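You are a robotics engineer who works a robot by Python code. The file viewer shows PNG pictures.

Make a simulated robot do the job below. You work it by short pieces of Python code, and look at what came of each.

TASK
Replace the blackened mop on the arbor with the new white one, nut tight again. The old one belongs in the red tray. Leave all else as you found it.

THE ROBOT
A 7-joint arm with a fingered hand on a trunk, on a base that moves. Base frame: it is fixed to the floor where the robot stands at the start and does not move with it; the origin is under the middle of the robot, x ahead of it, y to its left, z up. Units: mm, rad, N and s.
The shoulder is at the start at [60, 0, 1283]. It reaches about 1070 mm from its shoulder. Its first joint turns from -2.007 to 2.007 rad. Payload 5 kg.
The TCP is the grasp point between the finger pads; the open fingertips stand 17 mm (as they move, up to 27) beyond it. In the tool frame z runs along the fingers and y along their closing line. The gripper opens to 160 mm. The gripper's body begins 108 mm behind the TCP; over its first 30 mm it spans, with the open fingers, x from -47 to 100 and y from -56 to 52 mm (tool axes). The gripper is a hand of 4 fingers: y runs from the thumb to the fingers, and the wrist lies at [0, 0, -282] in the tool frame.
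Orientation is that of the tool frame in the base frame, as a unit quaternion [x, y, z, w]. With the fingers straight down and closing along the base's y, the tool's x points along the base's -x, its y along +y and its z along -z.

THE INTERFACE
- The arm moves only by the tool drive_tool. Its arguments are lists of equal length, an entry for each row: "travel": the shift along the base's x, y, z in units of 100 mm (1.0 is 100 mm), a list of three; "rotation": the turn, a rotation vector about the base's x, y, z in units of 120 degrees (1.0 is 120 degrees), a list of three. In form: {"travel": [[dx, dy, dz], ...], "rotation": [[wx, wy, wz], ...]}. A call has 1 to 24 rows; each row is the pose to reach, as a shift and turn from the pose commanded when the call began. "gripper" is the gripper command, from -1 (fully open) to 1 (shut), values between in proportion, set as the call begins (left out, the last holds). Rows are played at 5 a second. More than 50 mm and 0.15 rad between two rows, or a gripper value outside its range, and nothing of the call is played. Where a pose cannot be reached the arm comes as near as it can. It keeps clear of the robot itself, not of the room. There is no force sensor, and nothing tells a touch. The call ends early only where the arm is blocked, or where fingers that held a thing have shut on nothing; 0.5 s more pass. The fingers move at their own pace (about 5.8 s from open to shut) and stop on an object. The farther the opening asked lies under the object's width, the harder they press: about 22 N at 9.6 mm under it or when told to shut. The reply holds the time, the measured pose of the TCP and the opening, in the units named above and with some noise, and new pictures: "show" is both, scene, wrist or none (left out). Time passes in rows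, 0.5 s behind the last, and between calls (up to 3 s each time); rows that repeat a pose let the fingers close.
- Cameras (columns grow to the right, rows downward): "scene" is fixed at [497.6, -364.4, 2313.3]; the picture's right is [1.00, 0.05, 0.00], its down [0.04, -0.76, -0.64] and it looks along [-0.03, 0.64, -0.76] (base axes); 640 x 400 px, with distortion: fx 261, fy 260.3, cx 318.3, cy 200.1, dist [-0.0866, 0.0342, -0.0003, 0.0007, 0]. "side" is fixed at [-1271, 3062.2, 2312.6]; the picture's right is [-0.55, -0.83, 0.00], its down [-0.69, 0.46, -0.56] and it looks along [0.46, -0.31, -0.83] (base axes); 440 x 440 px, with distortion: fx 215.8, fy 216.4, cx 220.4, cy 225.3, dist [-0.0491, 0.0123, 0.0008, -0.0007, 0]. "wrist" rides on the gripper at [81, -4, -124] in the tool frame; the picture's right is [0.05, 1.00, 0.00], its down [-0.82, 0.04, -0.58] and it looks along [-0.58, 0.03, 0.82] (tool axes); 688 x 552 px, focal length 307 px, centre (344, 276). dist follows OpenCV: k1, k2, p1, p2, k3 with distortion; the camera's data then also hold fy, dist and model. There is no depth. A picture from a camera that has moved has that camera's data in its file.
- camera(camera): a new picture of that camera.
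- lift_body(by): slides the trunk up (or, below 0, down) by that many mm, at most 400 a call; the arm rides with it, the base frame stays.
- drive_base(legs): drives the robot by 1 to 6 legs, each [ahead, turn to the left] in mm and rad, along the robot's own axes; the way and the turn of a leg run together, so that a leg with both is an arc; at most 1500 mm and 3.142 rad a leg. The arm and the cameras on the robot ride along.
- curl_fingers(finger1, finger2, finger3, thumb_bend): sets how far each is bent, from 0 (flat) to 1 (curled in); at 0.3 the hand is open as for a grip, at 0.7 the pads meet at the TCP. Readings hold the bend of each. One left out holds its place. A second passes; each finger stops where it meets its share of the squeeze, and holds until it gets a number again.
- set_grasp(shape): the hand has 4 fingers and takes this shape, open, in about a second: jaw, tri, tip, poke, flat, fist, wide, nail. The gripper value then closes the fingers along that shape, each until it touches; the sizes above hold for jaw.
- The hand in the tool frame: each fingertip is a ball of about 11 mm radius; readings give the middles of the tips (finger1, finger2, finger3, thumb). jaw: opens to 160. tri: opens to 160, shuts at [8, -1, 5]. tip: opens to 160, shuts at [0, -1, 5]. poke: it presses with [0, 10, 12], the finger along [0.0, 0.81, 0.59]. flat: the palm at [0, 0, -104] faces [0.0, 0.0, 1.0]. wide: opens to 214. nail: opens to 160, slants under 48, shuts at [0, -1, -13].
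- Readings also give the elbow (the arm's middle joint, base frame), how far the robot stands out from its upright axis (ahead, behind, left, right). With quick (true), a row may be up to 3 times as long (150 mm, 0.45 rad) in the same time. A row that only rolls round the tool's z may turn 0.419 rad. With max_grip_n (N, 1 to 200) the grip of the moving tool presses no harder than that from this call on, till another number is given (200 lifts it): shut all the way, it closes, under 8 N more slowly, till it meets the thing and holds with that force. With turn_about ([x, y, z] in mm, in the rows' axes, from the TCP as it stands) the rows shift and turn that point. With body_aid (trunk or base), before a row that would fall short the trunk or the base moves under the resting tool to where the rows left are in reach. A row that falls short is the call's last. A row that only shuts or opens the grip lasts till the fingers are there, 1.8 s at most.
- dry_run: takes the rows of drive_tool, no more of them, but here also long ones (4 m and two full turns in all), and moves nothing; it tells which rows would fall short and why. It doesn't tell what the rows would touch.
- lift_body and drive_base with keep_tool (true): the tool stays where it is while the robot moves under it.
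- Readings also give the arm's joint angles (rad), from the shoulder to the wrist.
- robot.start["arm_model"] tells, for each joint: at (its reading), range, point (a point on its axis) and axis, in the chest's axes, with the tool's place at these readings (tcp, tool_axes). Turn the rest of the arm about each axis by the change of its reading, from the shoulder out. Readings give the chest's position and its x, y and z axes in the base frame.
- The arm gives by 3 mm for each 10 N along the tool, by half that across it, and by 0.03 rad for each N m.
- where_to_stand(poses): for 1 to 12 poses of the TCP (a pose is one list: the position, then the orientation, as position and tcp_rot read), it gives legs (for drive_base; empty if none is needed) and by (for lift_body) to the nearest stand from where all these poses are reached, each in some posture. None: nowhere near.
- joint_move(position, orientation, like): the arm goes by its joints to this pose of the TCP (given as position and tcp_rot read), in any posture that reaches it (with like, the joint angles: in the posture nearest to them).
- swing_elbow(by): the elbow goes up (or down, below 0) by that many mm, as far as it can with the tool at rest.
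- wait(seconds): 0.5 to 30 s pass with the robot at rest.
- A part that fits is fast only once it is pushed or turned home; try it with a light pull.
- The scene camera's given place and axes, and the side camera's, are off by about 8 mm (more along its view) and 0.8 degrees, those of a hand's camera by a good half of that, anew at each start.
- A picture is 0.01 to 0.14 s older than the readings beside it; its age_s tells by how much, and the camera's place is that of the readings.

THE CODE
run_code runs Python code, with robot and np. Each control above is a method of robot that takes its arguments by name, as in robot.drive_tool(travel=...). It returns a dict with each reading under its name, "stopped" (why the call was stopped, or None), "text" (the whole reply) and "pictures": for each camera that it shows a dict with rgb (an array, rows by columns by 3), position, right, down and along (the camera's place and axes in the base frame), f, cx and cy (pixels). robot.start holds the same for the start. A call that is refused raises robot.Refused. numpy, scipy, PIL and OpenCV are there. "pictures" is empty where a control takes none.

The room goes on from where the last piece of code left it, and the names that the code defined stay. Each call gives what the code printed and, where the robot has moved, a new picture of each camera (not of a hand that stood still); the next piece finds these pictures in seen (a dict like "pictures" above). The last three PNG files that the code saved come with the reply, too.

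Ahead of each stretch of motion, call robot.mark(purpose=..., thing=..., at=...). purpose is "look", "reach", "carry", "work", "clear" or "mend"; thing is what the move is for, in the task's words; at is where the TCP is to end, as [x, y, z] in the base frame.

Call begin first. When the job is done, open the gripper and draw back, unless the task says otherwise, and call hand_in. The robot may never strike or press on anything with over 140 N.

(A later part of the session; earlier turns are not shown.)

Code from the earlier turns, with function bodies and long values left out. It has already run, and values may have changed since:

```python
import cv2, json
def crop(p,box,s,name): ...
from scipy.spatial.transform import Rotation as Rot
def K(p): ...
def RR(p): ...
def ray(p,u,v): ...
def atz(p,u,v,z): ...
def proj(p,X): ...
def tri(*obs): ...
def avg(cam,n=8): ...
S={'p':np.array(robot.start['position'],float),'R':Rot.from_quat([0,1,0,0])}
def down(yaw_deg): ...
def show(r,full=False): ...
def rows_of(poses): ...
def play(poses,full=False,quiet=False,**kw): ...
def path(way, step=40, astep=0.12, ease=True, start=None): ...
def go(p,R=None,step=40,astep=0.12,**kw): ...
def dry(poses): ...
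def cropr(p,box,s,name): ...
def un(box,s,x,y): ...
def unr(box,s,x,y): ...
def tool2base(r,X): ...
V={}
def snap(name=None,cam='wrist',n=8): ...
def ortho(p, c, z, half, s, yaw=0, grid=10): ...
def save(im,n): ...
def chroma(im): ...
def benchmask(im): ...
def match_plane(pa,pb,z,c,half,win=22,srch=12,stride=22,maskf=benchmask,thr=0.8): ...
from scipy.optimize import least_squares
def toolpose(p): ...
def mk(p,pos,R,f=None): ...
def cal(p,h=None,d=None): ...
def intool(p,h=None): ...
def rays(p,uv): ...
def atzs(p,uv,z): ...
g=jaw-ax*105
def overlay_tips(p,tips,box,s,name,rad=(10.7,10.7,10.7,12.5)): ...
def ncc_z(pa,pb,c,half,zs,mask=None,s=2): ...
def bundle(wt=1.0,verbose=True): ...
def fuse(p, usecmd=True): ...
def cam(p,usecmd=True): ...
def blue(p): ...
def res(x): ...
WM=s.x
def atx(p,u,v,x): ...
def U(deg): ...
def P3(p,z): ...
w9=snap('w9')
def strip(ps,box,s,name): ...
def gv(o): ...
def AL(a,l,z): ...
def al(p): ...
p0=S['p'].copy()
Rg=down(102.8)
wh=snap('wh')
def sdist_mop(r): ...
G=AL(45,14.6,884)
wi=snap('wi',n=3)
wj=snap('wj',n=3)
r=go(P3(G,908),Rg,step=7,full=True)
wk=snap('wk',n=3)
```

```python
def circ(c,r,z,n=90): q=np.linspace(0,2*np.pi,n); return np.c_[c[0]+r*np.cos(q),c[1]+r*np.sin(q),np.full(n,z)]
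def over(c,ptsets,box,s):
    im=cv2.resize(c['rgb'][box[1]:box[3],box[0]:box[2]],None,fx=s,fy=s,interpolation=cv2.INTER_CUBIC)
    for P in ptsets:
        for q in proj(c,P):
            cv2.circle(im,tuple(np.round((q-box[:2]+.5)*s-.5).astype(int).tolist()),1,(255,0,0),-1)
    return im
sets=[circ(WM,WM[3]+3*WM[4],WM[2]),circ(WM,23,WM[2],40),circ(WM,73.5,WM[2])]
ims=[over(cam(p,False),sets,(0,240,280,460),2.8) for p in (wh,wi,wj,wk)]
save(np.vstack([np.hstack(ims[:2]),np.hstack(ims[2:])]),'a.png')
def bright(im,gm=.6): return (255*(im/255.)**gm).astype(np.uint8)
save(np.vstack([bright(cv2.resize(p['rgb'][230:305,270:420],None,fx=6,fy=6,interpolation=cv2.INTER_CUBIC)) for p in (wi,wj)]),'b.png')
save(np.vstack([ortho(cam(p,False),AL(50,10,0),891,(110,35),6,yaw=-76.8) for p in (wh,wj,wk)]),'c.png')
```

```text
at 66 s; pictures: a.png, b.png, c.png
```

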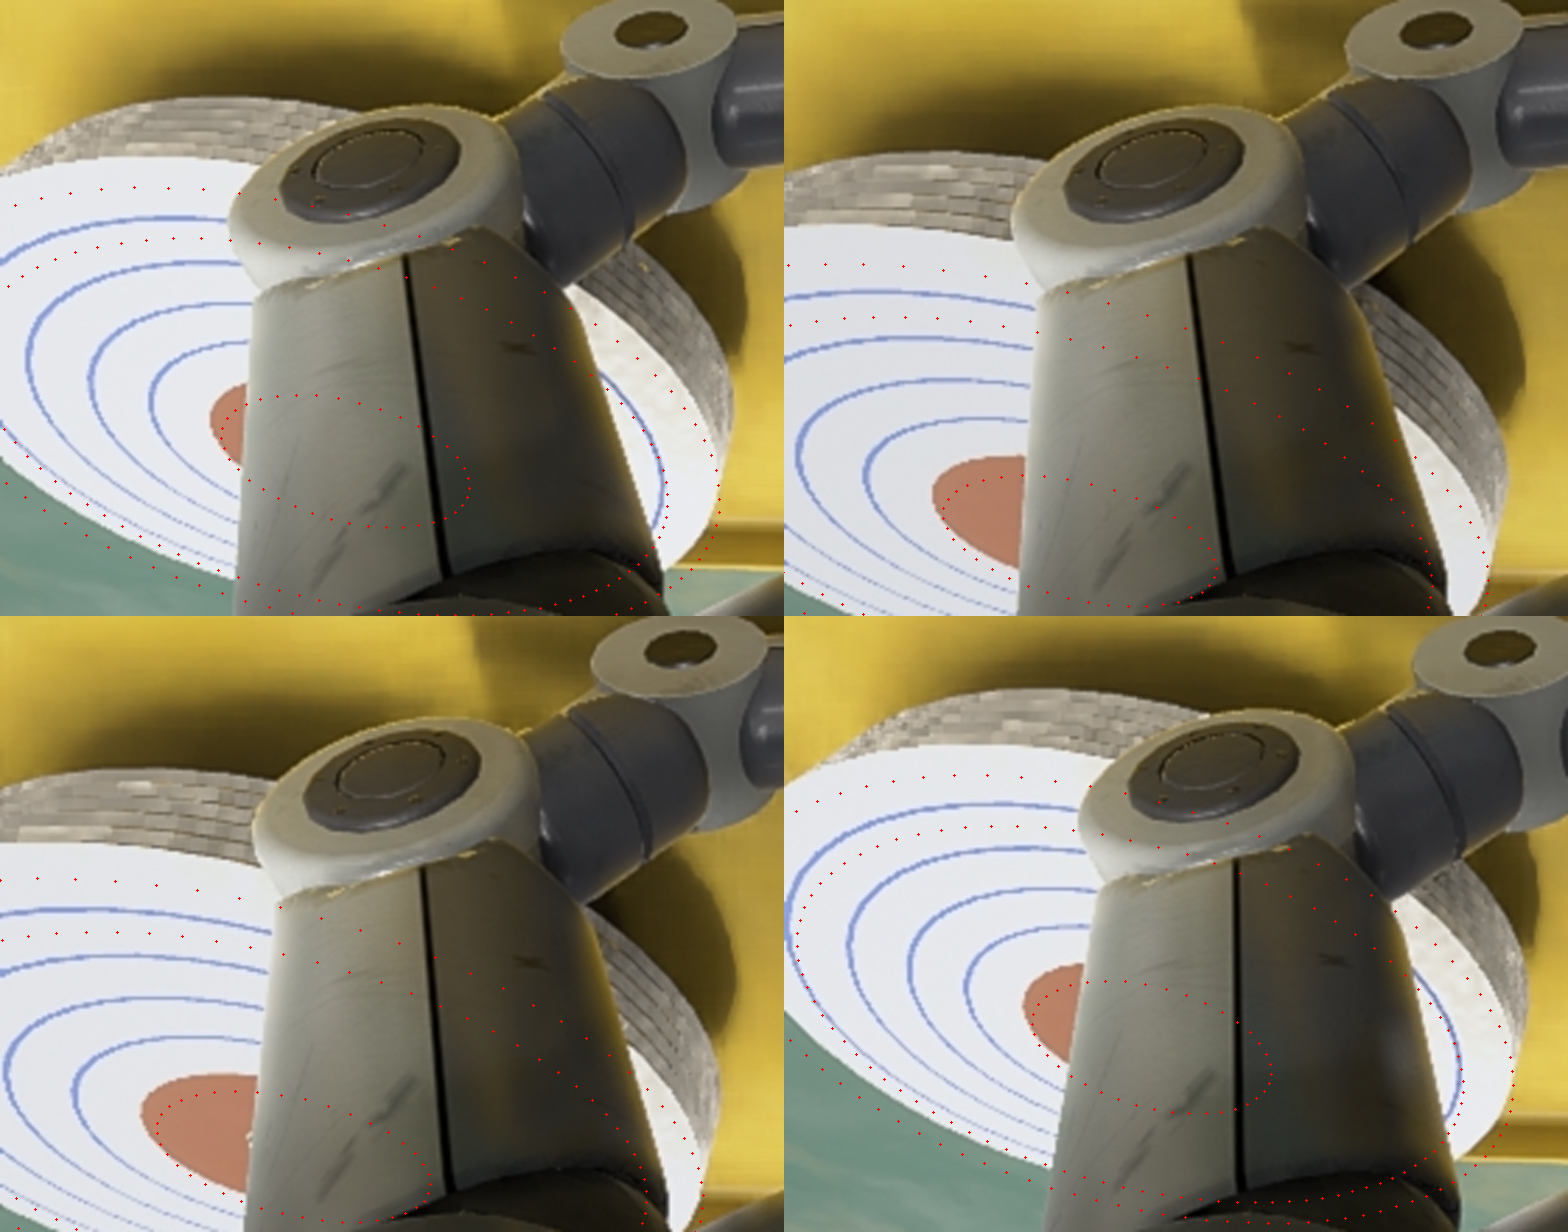

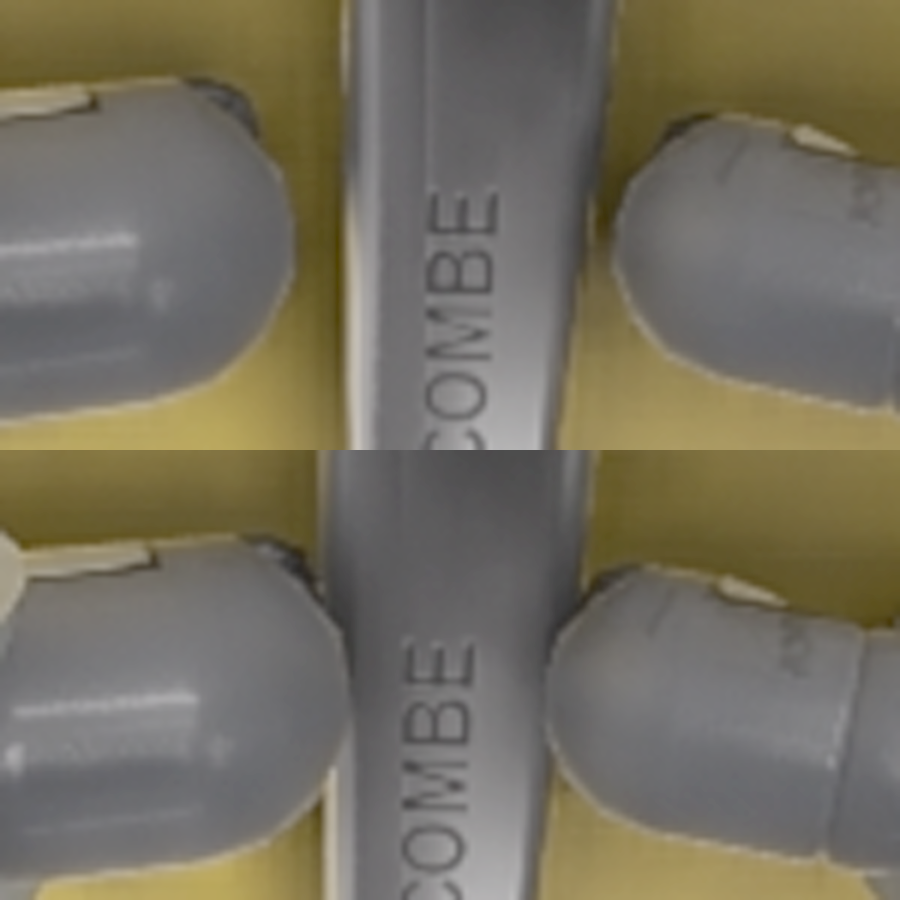

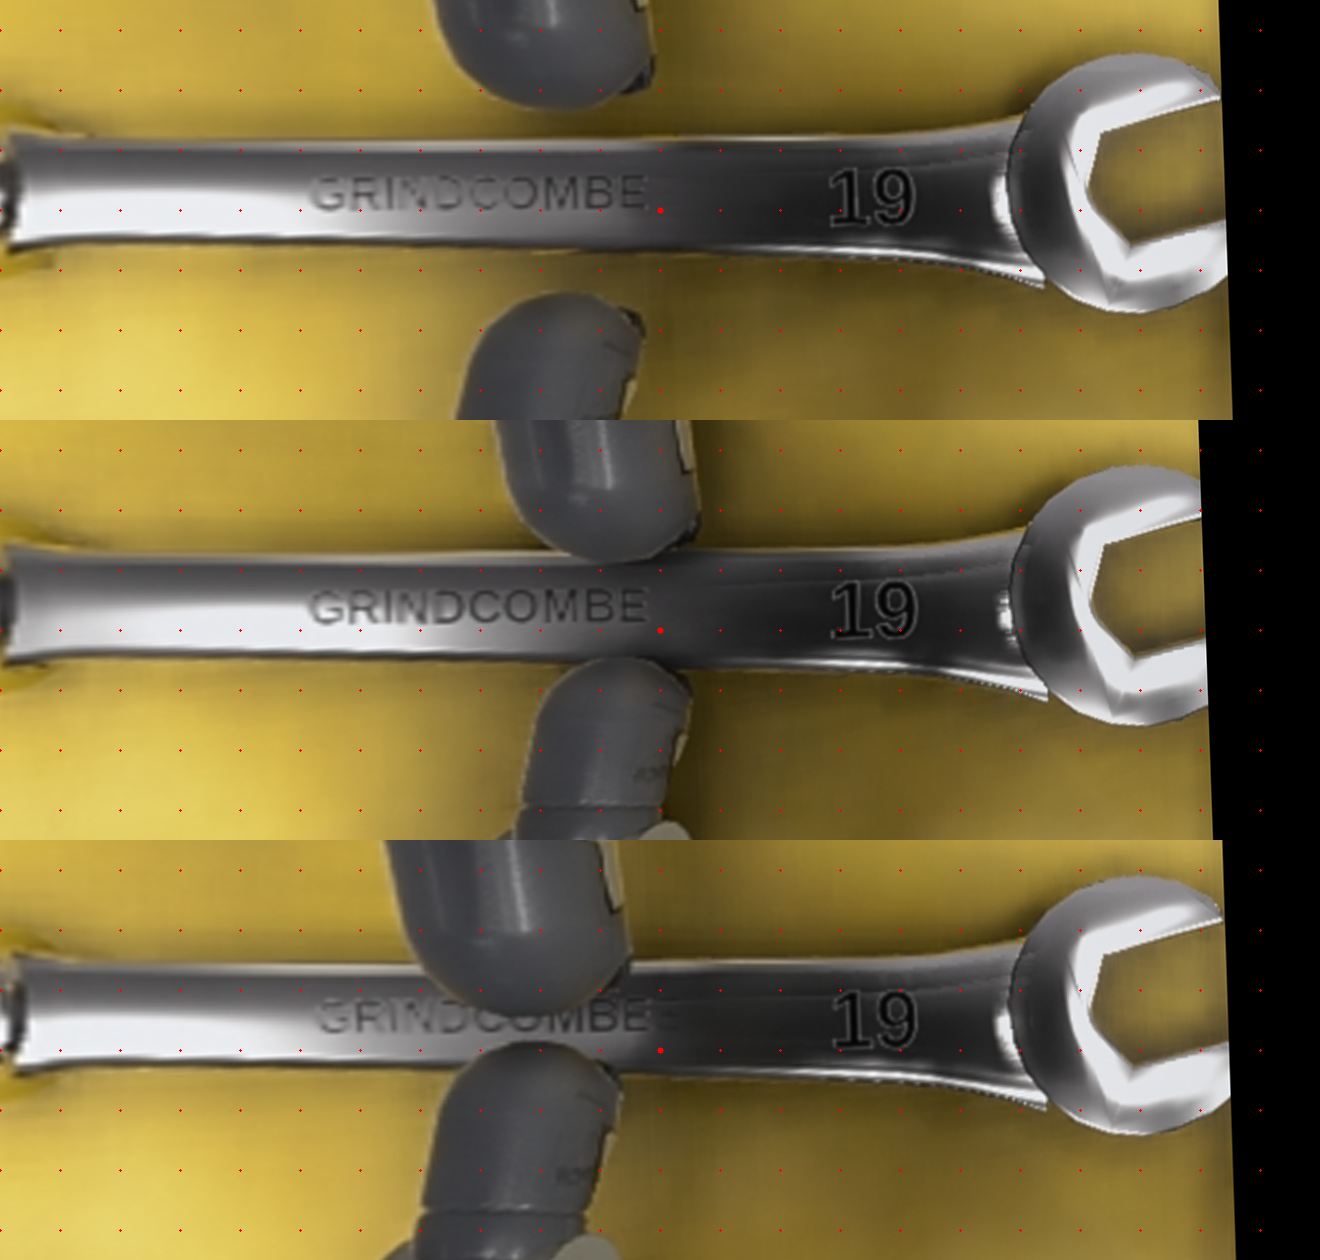

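```python
def blue2(p):
    f=p['rgb'].astype(float); m=(f[...,2]-f[...,0]>28)&(f[...,2]>120); m[:,290:]=False; m[:230]=False; v,u=np.nonzero(m); return np.c_[u,v].astype(float)
obs=[(cam(V[k]),blue(V[k])) for k in ('w2','w3','w4','w7','wg')]+[(cam(V[k]),blue2(V[k])) for k in ('w8','w9','wc','wh')]
def res(x):
    o=[]
    for c,uv in obs:
        rr=np.linalg.norm(atzs(c,uv,x[2])[:,:2]-x[:2],axis=1); k=np.clip(np.round((rr-x[3])/x[4]),0,3); o.append(rr-x[3]-k*x[4])
    return np.concatenate(o)
s=least_squares(res,[642,447,928,34.3,10.1],loss='soft_l1',f_scale=.5); print('white mop',s.x,np.median(abs(s.fun)),al(s.x[:3])); WM=s.x
robot.mark(purpose='mend',thing='spanner',at=AL(46,15.5,880).tolist())
Rg=down(102.8); G=AL(46,15.5,884)
r=play([(P3(G,z),Rg) for z in (905,904,902,899,895,889,883,878,875.5)],gripper=gv(27),full=True)
wi=snap('wi2',n=3); print(toolpose(wi)[0])
r=play([(S['p'],Rg)]*3,gripper=1.0,full=True)
wj=snap('wj2',n=3); print(toolpose(wj)[0])
r=go(P3(G,887),Rg,step=4,full=True)
wk=snap('wk2',n=3); print(toolpose(wk)[0])
strip([wi,wj,wk],(250,0,440,450),2.7,'a.png')
```

```text
white mop [641.242 447.993 930.207  34.312   9.898] 0.44408418337412847 [-35.495 135.82  930.207]
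t 68.6 stop None pos [543.5 341.5 882. ] err [0.79  0.324 6.5  ] roterr(deg) [-0.071 -0.09   0.023] open 28.3
 joints [-0.084, 1.162, 0.766, 1.583, -1.283, 0.983, -2.349] tips [[29.8, 125.2, -15.0], [-0.6, 24.3, -13.1], [-29.7, 123.8, -15.0], [0.0, -26.0, -15.5]] bend [0.01, 0.69, 0.02, 0.53] elbow [422.9, 56.2, 1410.0] chest [-0.8, 0.4, 1281.4]
[543.578 339.724 880.337]
t 70.5 stop None pos [544.1 342.3 879.5] err [1.39  1.124 4.   ] roterr(deg) [-0.09   0.071  0.023] open 17.6
 joints [-0.084, 1.164, 0.766, 1.581, -1.283, 0.984, -2.353] tips [[30.0, 113.9, -7.5], [-0.2, 16.7, -14.3], [-29.6, 113.5, -5.9], [0.0, -20.9, -15.7]] bend [0.11, 0.72, 0.11, 0.56] elbow [422.9, 56.2, 1410.0] chest [-0.4, 0.7, 1281.2]
[544.956 340.614 880.335]
t 71.8 stop None pos [542.8 341.1 887.1] err [ 0.09  -0.076  0.1  ] roterr(deg) [-0.108  0.233  0.113] open 13.3
 joints [-0.08, 1.148, 0.771, 1.592, -1.274, 0.991, -2.358] tips [[31.0, 115.5, -7.1], [0.1, 16.1, -11.9], [-29.5, 115.1, -7.2], [0.1, -19.8, -13.8]] bend [0.08, 0.72, 0.11, 0.57] elbow [422.6, 59.4, 1414.7] chest [1.1, 0.4, 1281.3]
[542.575 339.654 886.896]
at 72 s; pictures: scene, wrist, side, a.png
```

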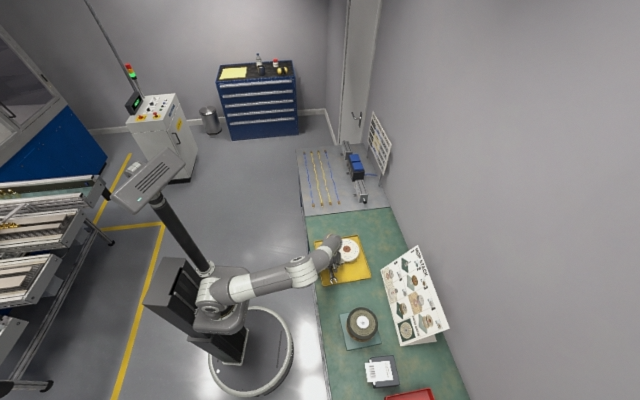

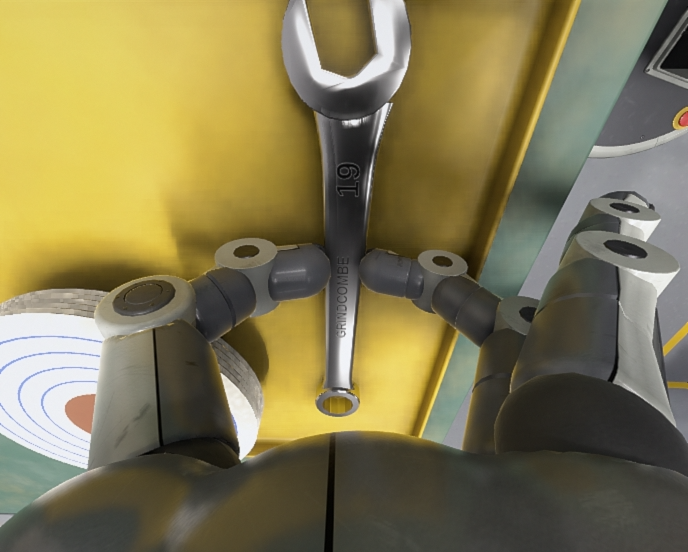

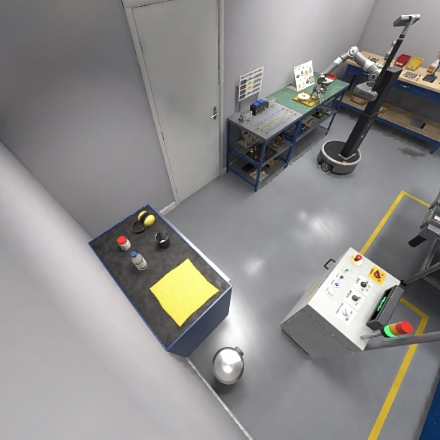

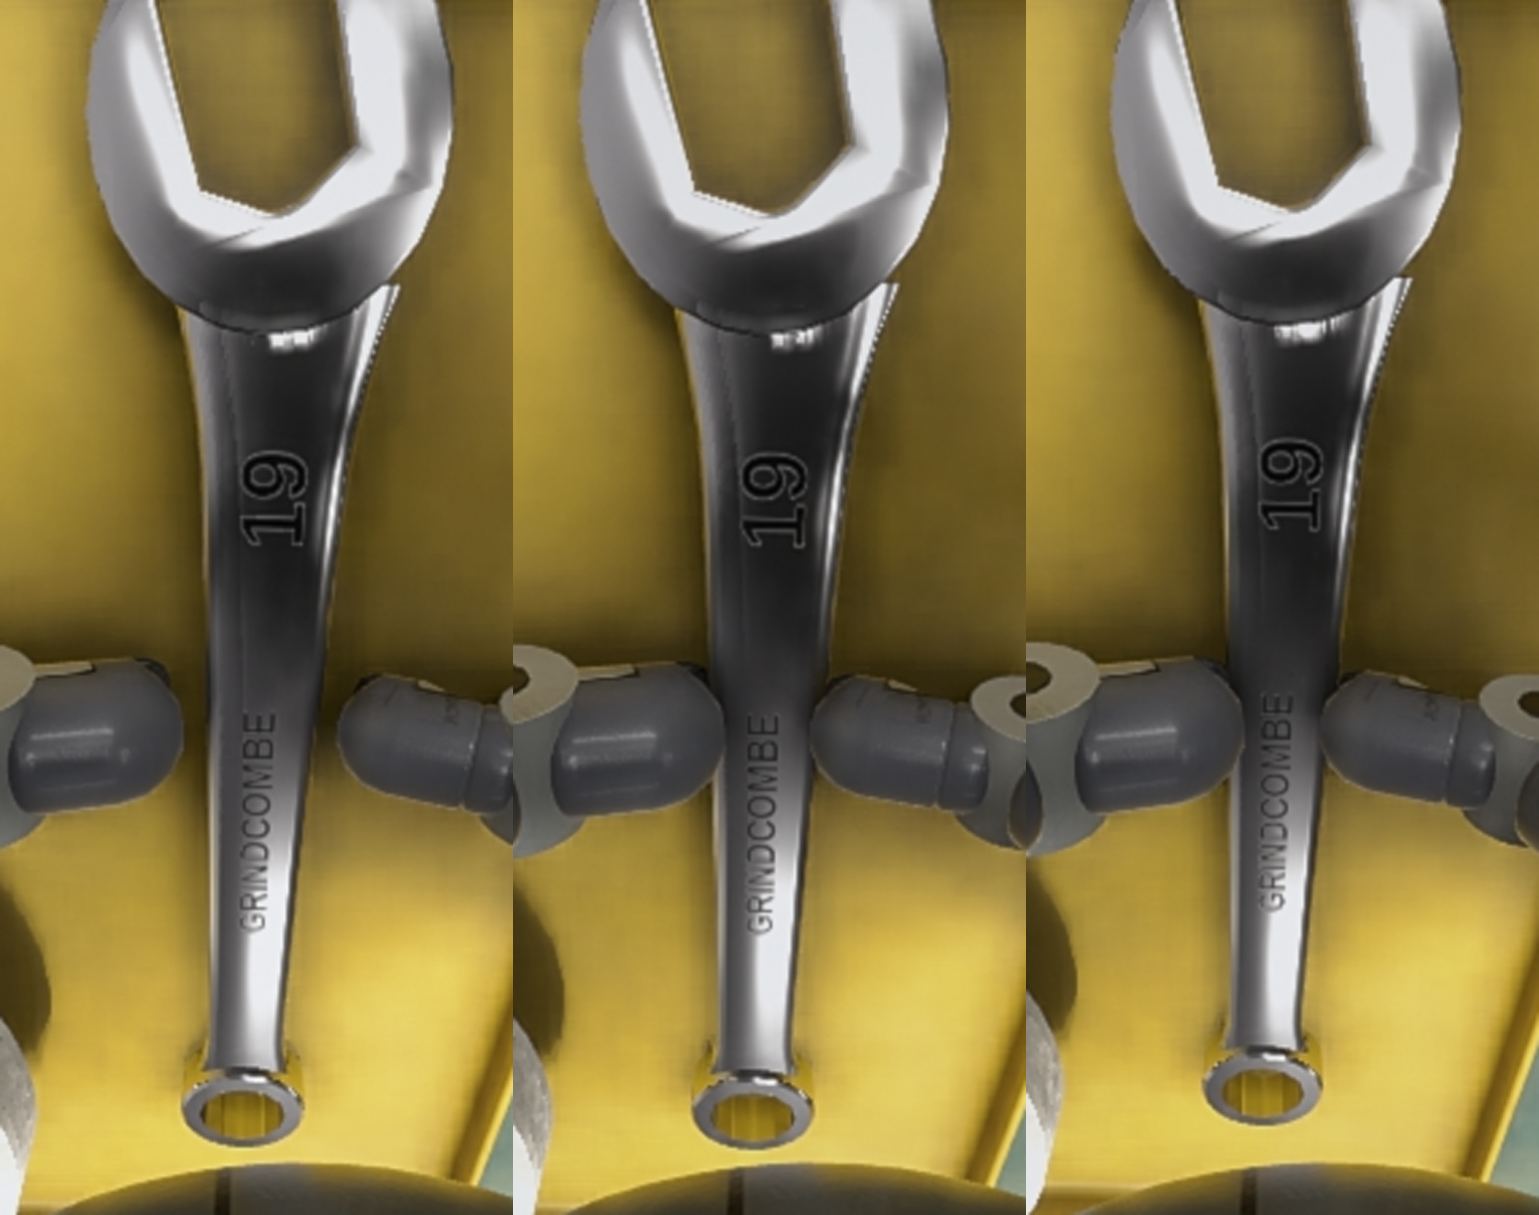

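```python
r=go(P3(G,892),Rg,step=2.5,full=True)
wl=snap('wl2',n=3); print(toolpose(wl)[0])
strip([wj,wk,wl],(250,0,440,450),2.7,'a.png')
```

```text
t 72.9 stop None pos [543.4 340.7 892.4] err [ 0.69  -0.476  0.4  ] roterr(deg) [-0.108  0.233  0.113] open 10.5
 joints [-0.077, 1.141, 0.775, 1.593, -1.269, 0.997, -2.365] tips [[29.6, 113.5, -5.1], [0.1, 16.1, -11.9], [-29.9, 104.1, -0.5], [-0.5, -18.6, -12.6]] bend [0.12, 0.72, 0.2, 0.58] elbow [422.6, 54.4, 1417.7] chest [1.2, 0.3, 1281.3]
[544.526 340.902 891.254]
at 73 s; pictures: scene, wrist, side, a.png
```

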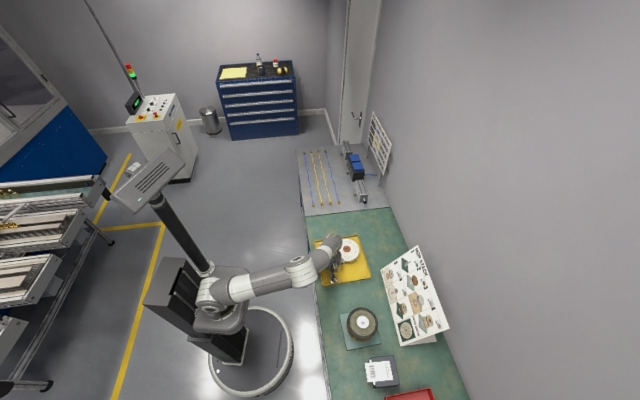

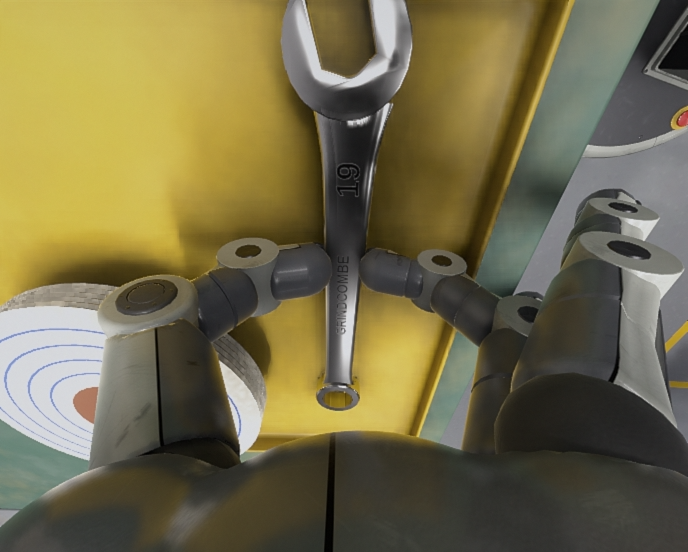

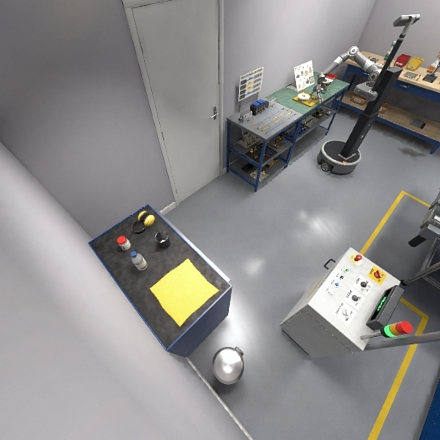

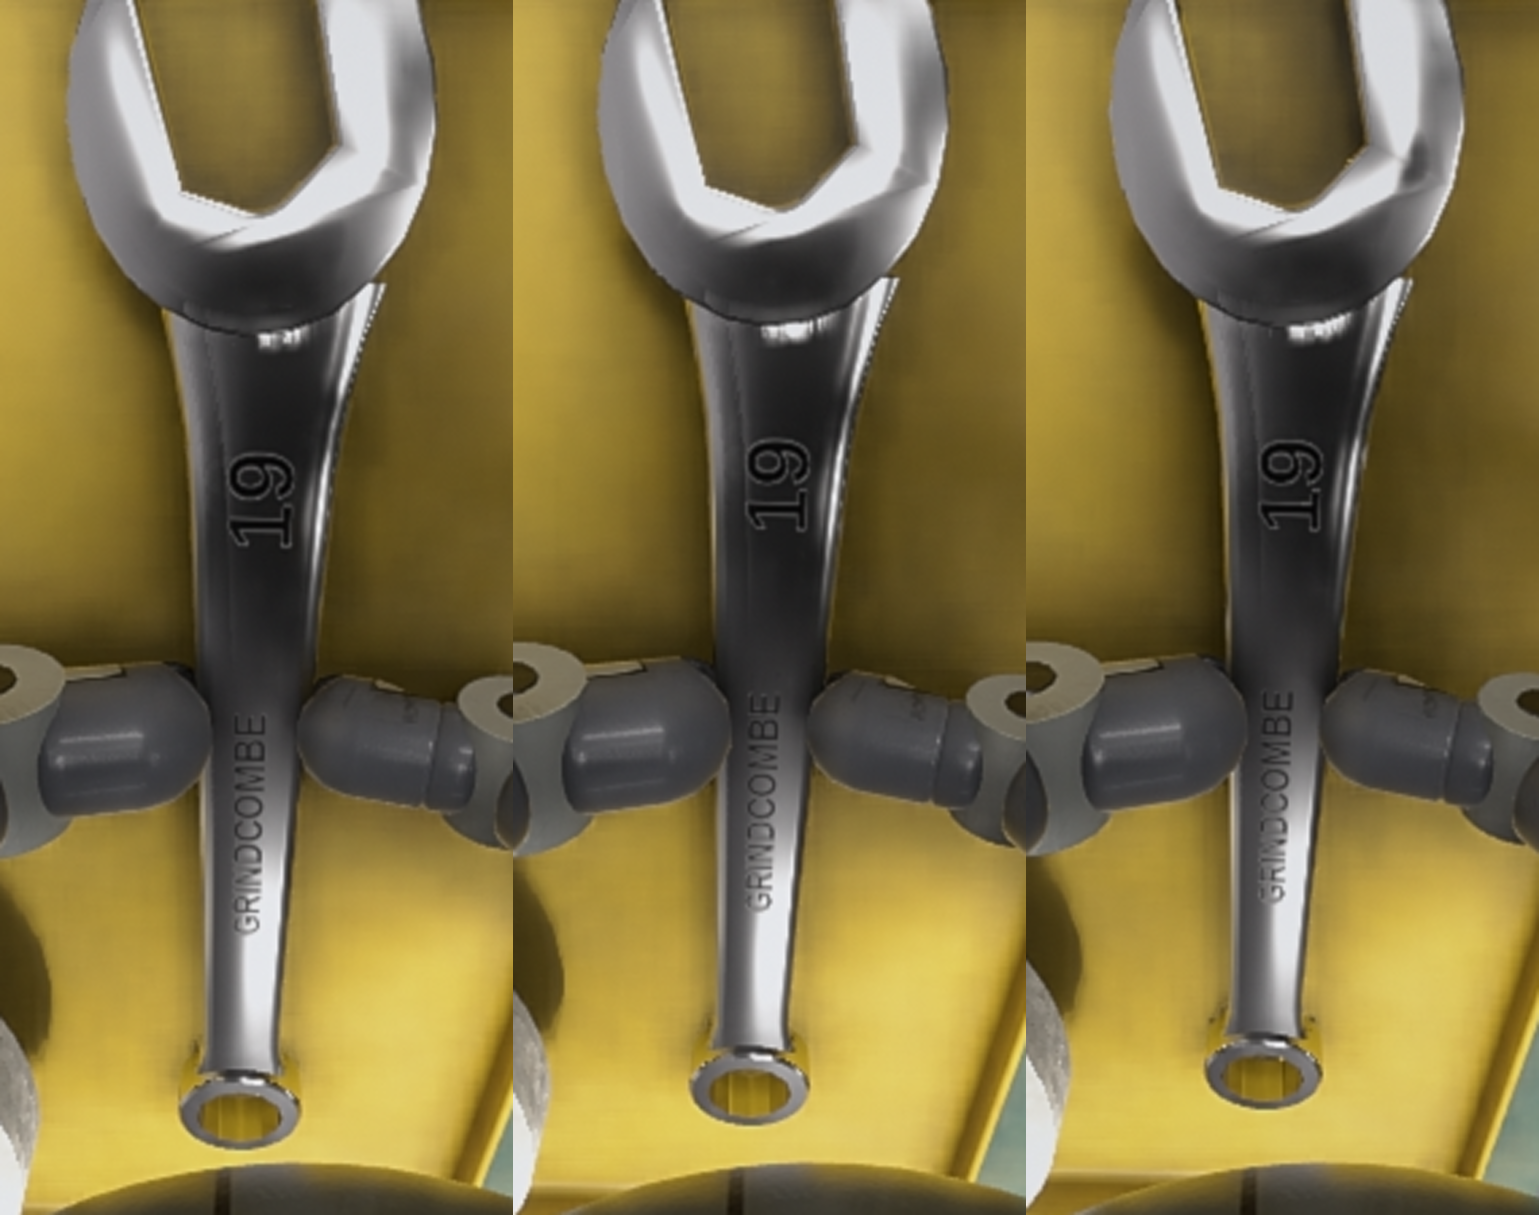

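```python
robot.mark(purpose='mend',thing='spanner',at=AL(126,15,897).tolist())
r=play([(AL(46,15.5,897),Rg),(AL(46,15.5,902),Rg),(AL(48,15.5,904),Rg),(AL(58,15.5,904),Rg),(AL(76,15.4,904),Rg),(AL(96,15.2,904),Rg),(AL(116,15,904),Rg),(AL(126,15,903),Rg)],full=True)
wm=snap('wm',n=3); print(toolpose(wm)[0])
strip([wl,wm],(250,0,440,450),2.7,'a.png')
```

```text
t 75.0 stop None pos [560.4 262.7 903.2] err [-0.091 -0.476  0.2  ] roterr(deg) [-0.018  0.161  0.113] open 10.0
 joints [0.087, 1.079, 0.78, 1.703, -1.265, 0.958, -2.44] tips [[30.6, 95.2, 4.0], [0.1, 16.1, -11.9], [-29.3, 95.1, 3.1], [-0.5, -18.6, -12.6]] bend [0.26, 0.72, 0.27, 0.58] elbow [412.4, -4.7, 1438.0] chest [-0.4, 0.1, 1280.9]
[560.51  262.712 903.07 ]
at 75 s; pictures: scene, wrist, side, a.png
```

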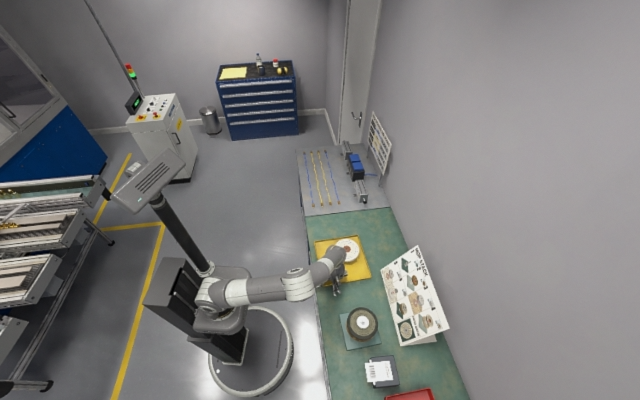

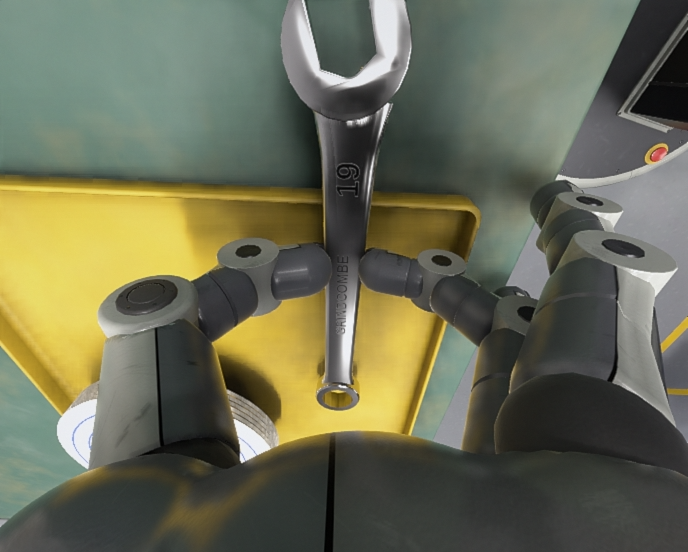

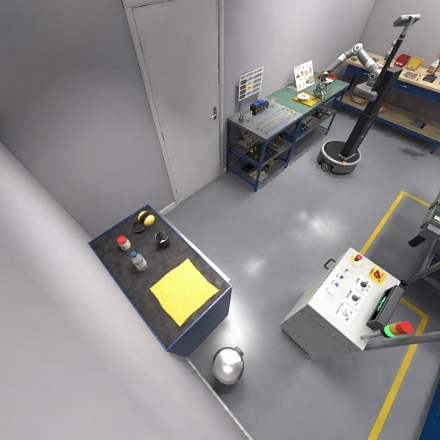

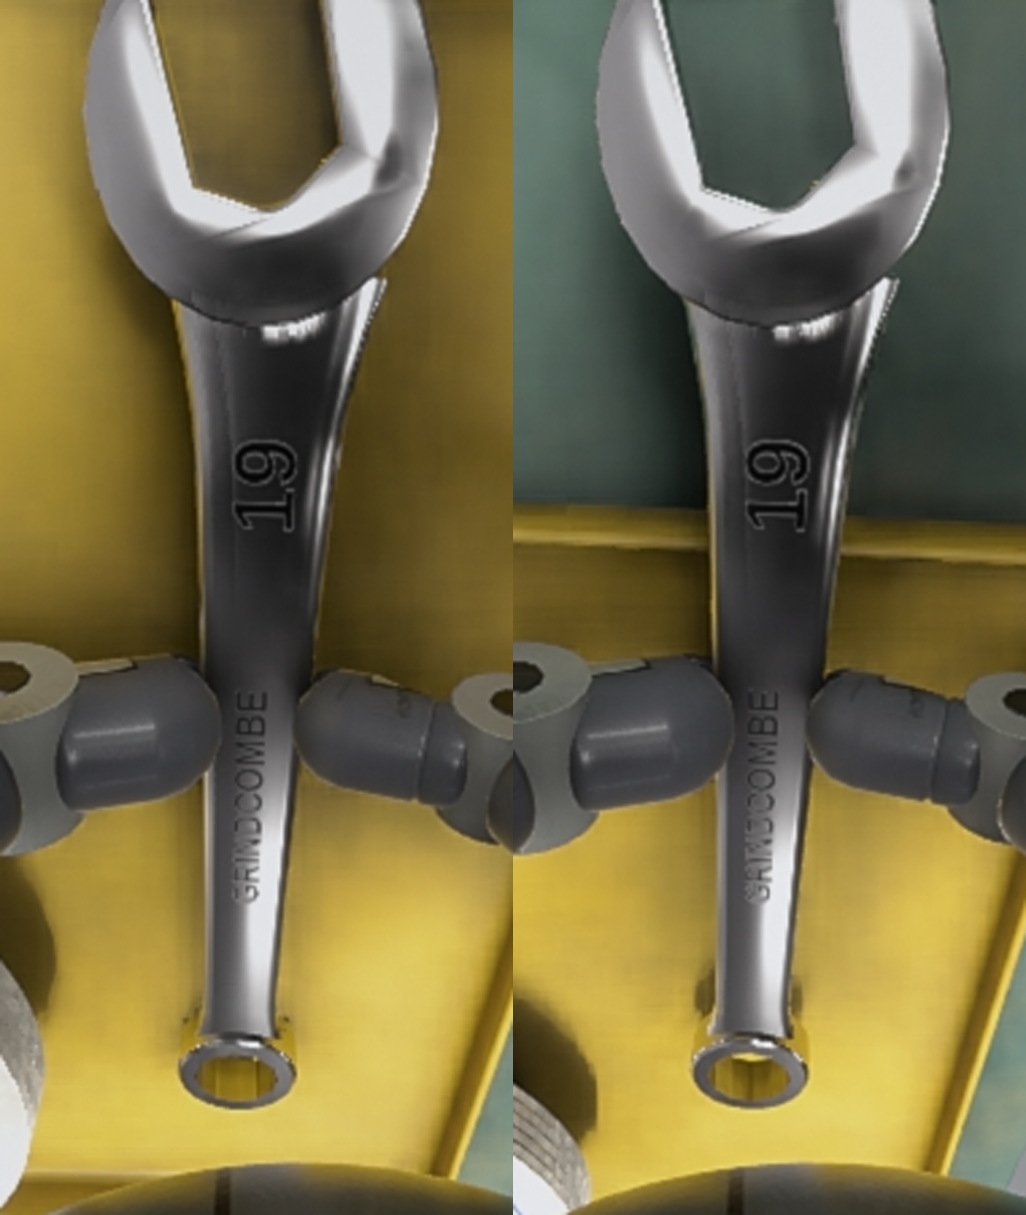

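```python
Rp=Rot.from_rotvec(-U(13.2)*np.radians(3.0))*Rg
r=go(AL(128,15,900.5),Rp,step=2,astep=0.03,full=True)
r=play([(S['p'],Rp)],gripper=gv(30),full=True)
wn=snap('wn',n=3)
robot.mark(purpose='reach',thing='spanner',at=AL(94,15,903).tolist())
r=play(path([(AL(126,15,920),Rp),(AL(110,15,965),Rg)],step=25))
wo=snap('wo',n=3)
robot.set_grasp(shape='jaw')
Rg=down(-77.2)
r=play(path([(AL(98,16,960),down(12.5)),(AL(94,16,945),Rg)],astep=0.148),gripper=gv(27))
r=go(AL(94,16,922),Rg,step=12,full=True)
wp=snap('wp')
save(np.vstack([ortho(cam(p),AL(109,15,0),898,(135,35),6,yaw=-76.8) for p in (wo,wp)]),'c.png')
```

```text
t 76.1 stop None pos [560.7 261.  901.1] err [-0.248 -0.229  0.6  ] roterr(deg) [0.2   0.22  0.109] open 10.0
 joints [0.044, 1.075, 0.75, 1.689, -1.285, 0.986, -2.419] tips [[30.6, 95.2, 4.0], [0.1, 16.1, -11.9], [-29.3, 95.1, 3.1], [-0.5, -18.6, -12.6]] bend [0.26, 0.72, 0.27, 0.58] elbow [413.2, 11.2, 1437.5] chest [-0.4, 0.1, 1280.9]
t 77.7 stop None pos [559.9 262.3 901.6] err [-1.048  1.071  1.1  ] roterr(deg) [0.2   0.22  0.109] open 29.8
 joints [0.044, 1.075, 0.75, 1.689, -1.285, 0.986, -2.419] tips [[29.1, 121.6, -11.6], [0.0, 26.1, -10.7], [-29.5, 123.4, -13.8], [-0.2, -27.7, -14.1]] bend [0.03, 0.67, 0.02, 0.52] elbow [413.0, 11.6, 1440.3] chest [-0.5, 0.2, 1280.9]
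t 78.9 stop None pos [556.9 279.3 965.6] err [0.062 0.547 0.6  ] roterr(deg) [0.143 0.179 0.113] open 29.8
t 84.9 stop None pos [552.4 293.4 944.1] err [-1.758 -1.159 -0.9  ] roterr(deg) [ 0.018 -0.161  0.113] open 27.7
t 85.8 stop None pos [552.1 295.4 920.9] err [-2.058  0.841 -1.1  ] roterr(deg) [-0.071 -0.09   0.435] open 27.7
 joints [-0.267, 0.899, 0.361, 1.677, -0.668, 0.759, 0.457] tips [[29.7, 23.6, 5.8], [0.7, 23.6, 6.1], [-29.8, 24.6, 5.4], [0.5, -27.3, 3.7]] bend [0.63, 0.63, 0.64, 0.63] elbow [369.7, 98.3, 1491.9] chest [0.3, 0.4, 1282.4]
at 86 s; pictures: scene, wrist, side, c.png
```

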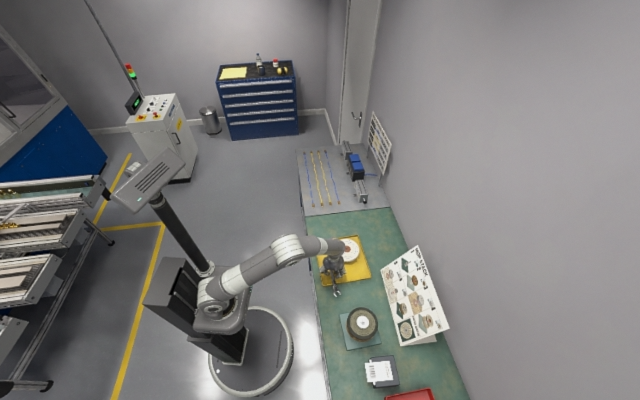

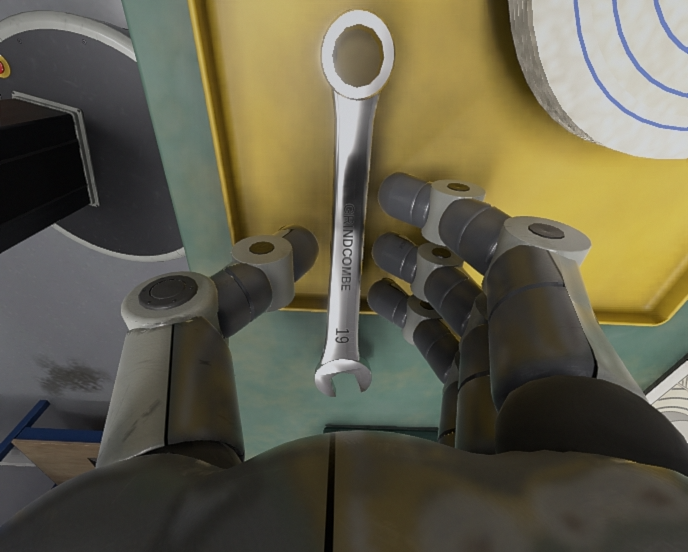

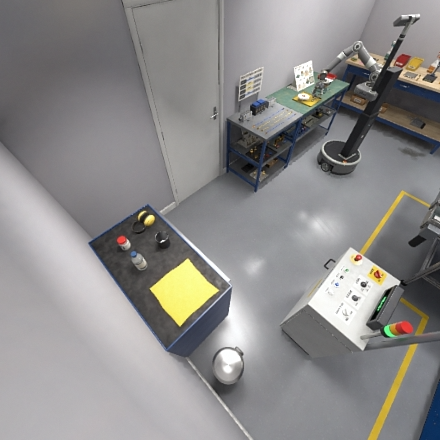

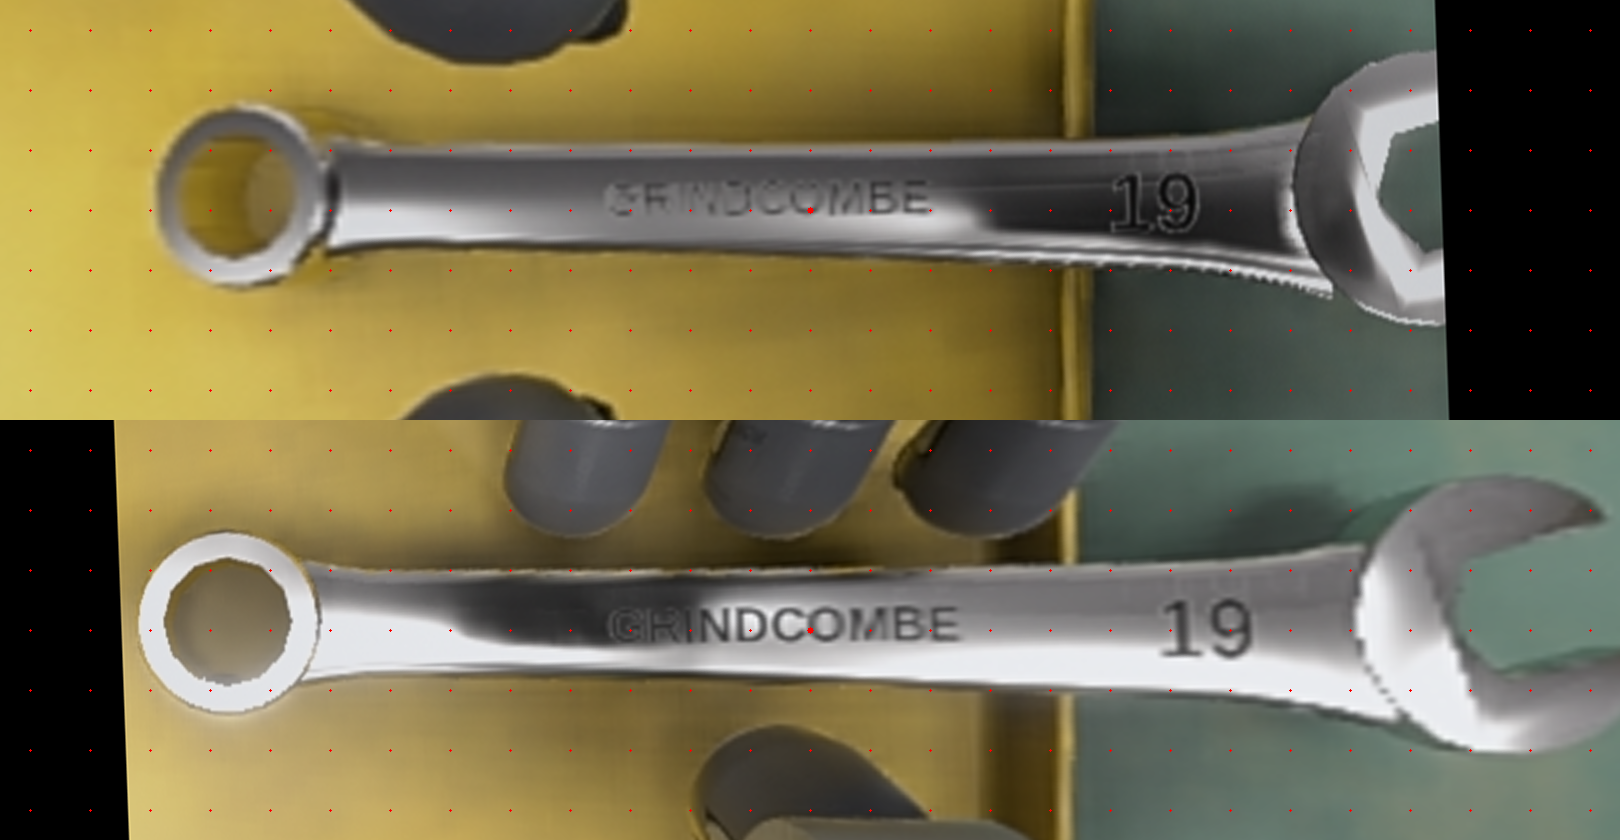

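```python
Rg=down(-77.5)
r=go(AL(94,18.3,901),Rg,step=8)
r=play([(S['p'],Rg)]*4,gripper=1.0,full=True)
wq=snap('wq',n=3)
robot.mark(purpose='carry',thing='spanner',at=[660,130,1040])
r=go(AL(94,18.3,925),Rg,step=5,full=True)
wr=snap('wr')
strip([wq,wr],(250,0,440,450),2.7,'a.png')
```

```text
t 86.8 stop None pos [556.5 295.  902. ] err [ 0.103 -0.084  1.   ] roterr(deg) [-0.018  0.161  0.252] open 27.8
t 88.6 stop None pos [556.2 295.1 901.6] err [-0.197  0.016  0.6  ] roterr(deg) [0.161 0.018 0.162] open 16.4
 joints [-0.279, 0.939, 0.346, 1.658, -0.67, 0.731, 0.476] tips [[30.6, 16.1, 5.6], [-0.3, 16.7, 6.2], [-30.1, 17.1, 6.3], [-0.3, -19.8, 3.1]] bend [0.67, 0.67, 0.67, 0.65] elbow [380.8, 106.5, 1480.7] chest [0.1, 0.3, 1282.4]
t 90.2 stop None pos [556.1 296.3 926.7] err [-0.297  1.216  1.7  ] roterr(deg) [0.072 0.089 0.252] open 16.1
 joints [-0.267, 0.894, 0.36, 1.67, -0.66, 0.77, 0.449] tips [[30.2, 16.6, 6.2], [-0.3, 16.7, 6.2], [-29.4, 18.3, 6.6], [-0.3, -19.8, 3.1]] bend [0.67, 0.67, 0.67, 0.65] elbow [367.7, 98.4, 1496.5] chest [0.5, 0.5, 1282.4]
at 90 s; pictures: scene, wrist, side, a.png
```

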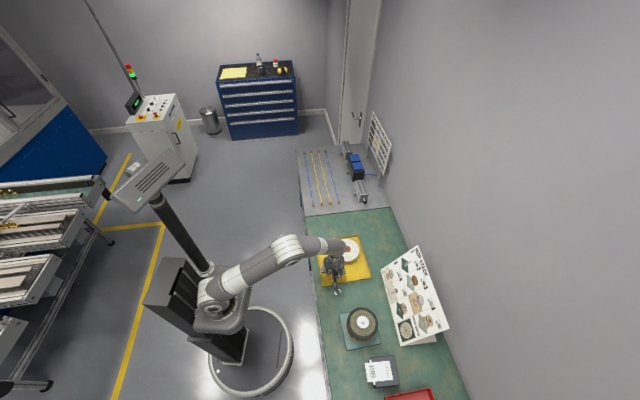

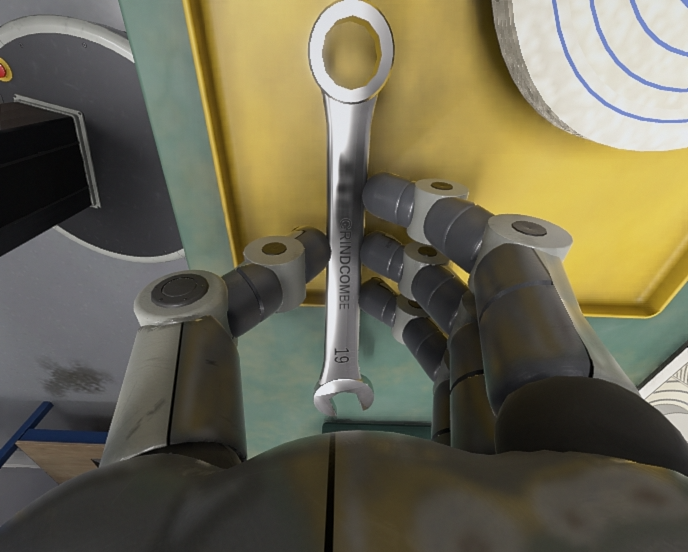

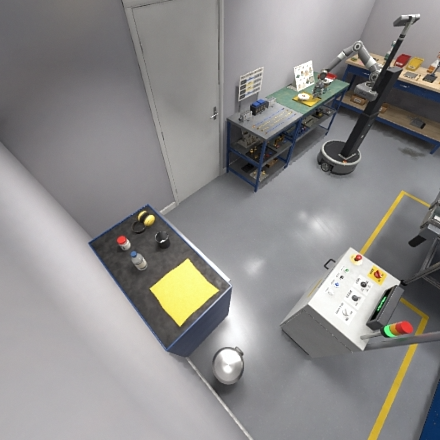

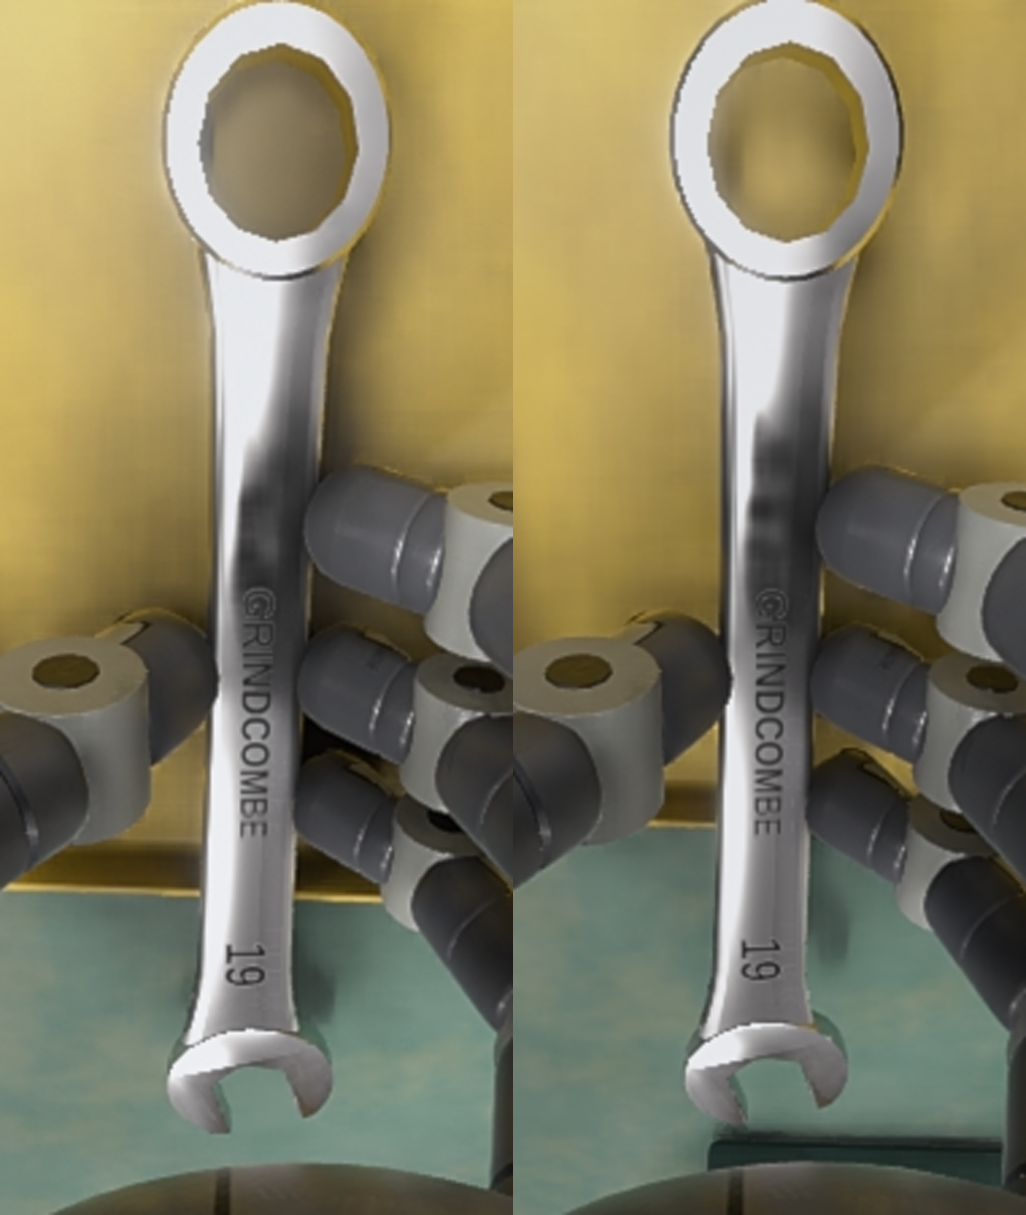

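```python
def gridcrop(p,box,s,step=10,gm=1.0):
    im=bright(cv2.resize(p['rgb'][box[1]:box[3],box[0]:box[2]],None,fx=s,fy=s,interpolation=cv2.INTER_CUBIC),gm); return im
save(gridcrop(wr,(305,340,385,425),12),'a.png')
save(gridcrop(wr,(300,0,405,112),9),'b.png')
c9=cam(w9)
save(np.hstack([ortho(c9,AL(90,0,0),890.5,(45,30),14,yaw=-76.8)]),'c.png')
```

```text
at 90 s; pictures: a.png, b.png, c.png
```

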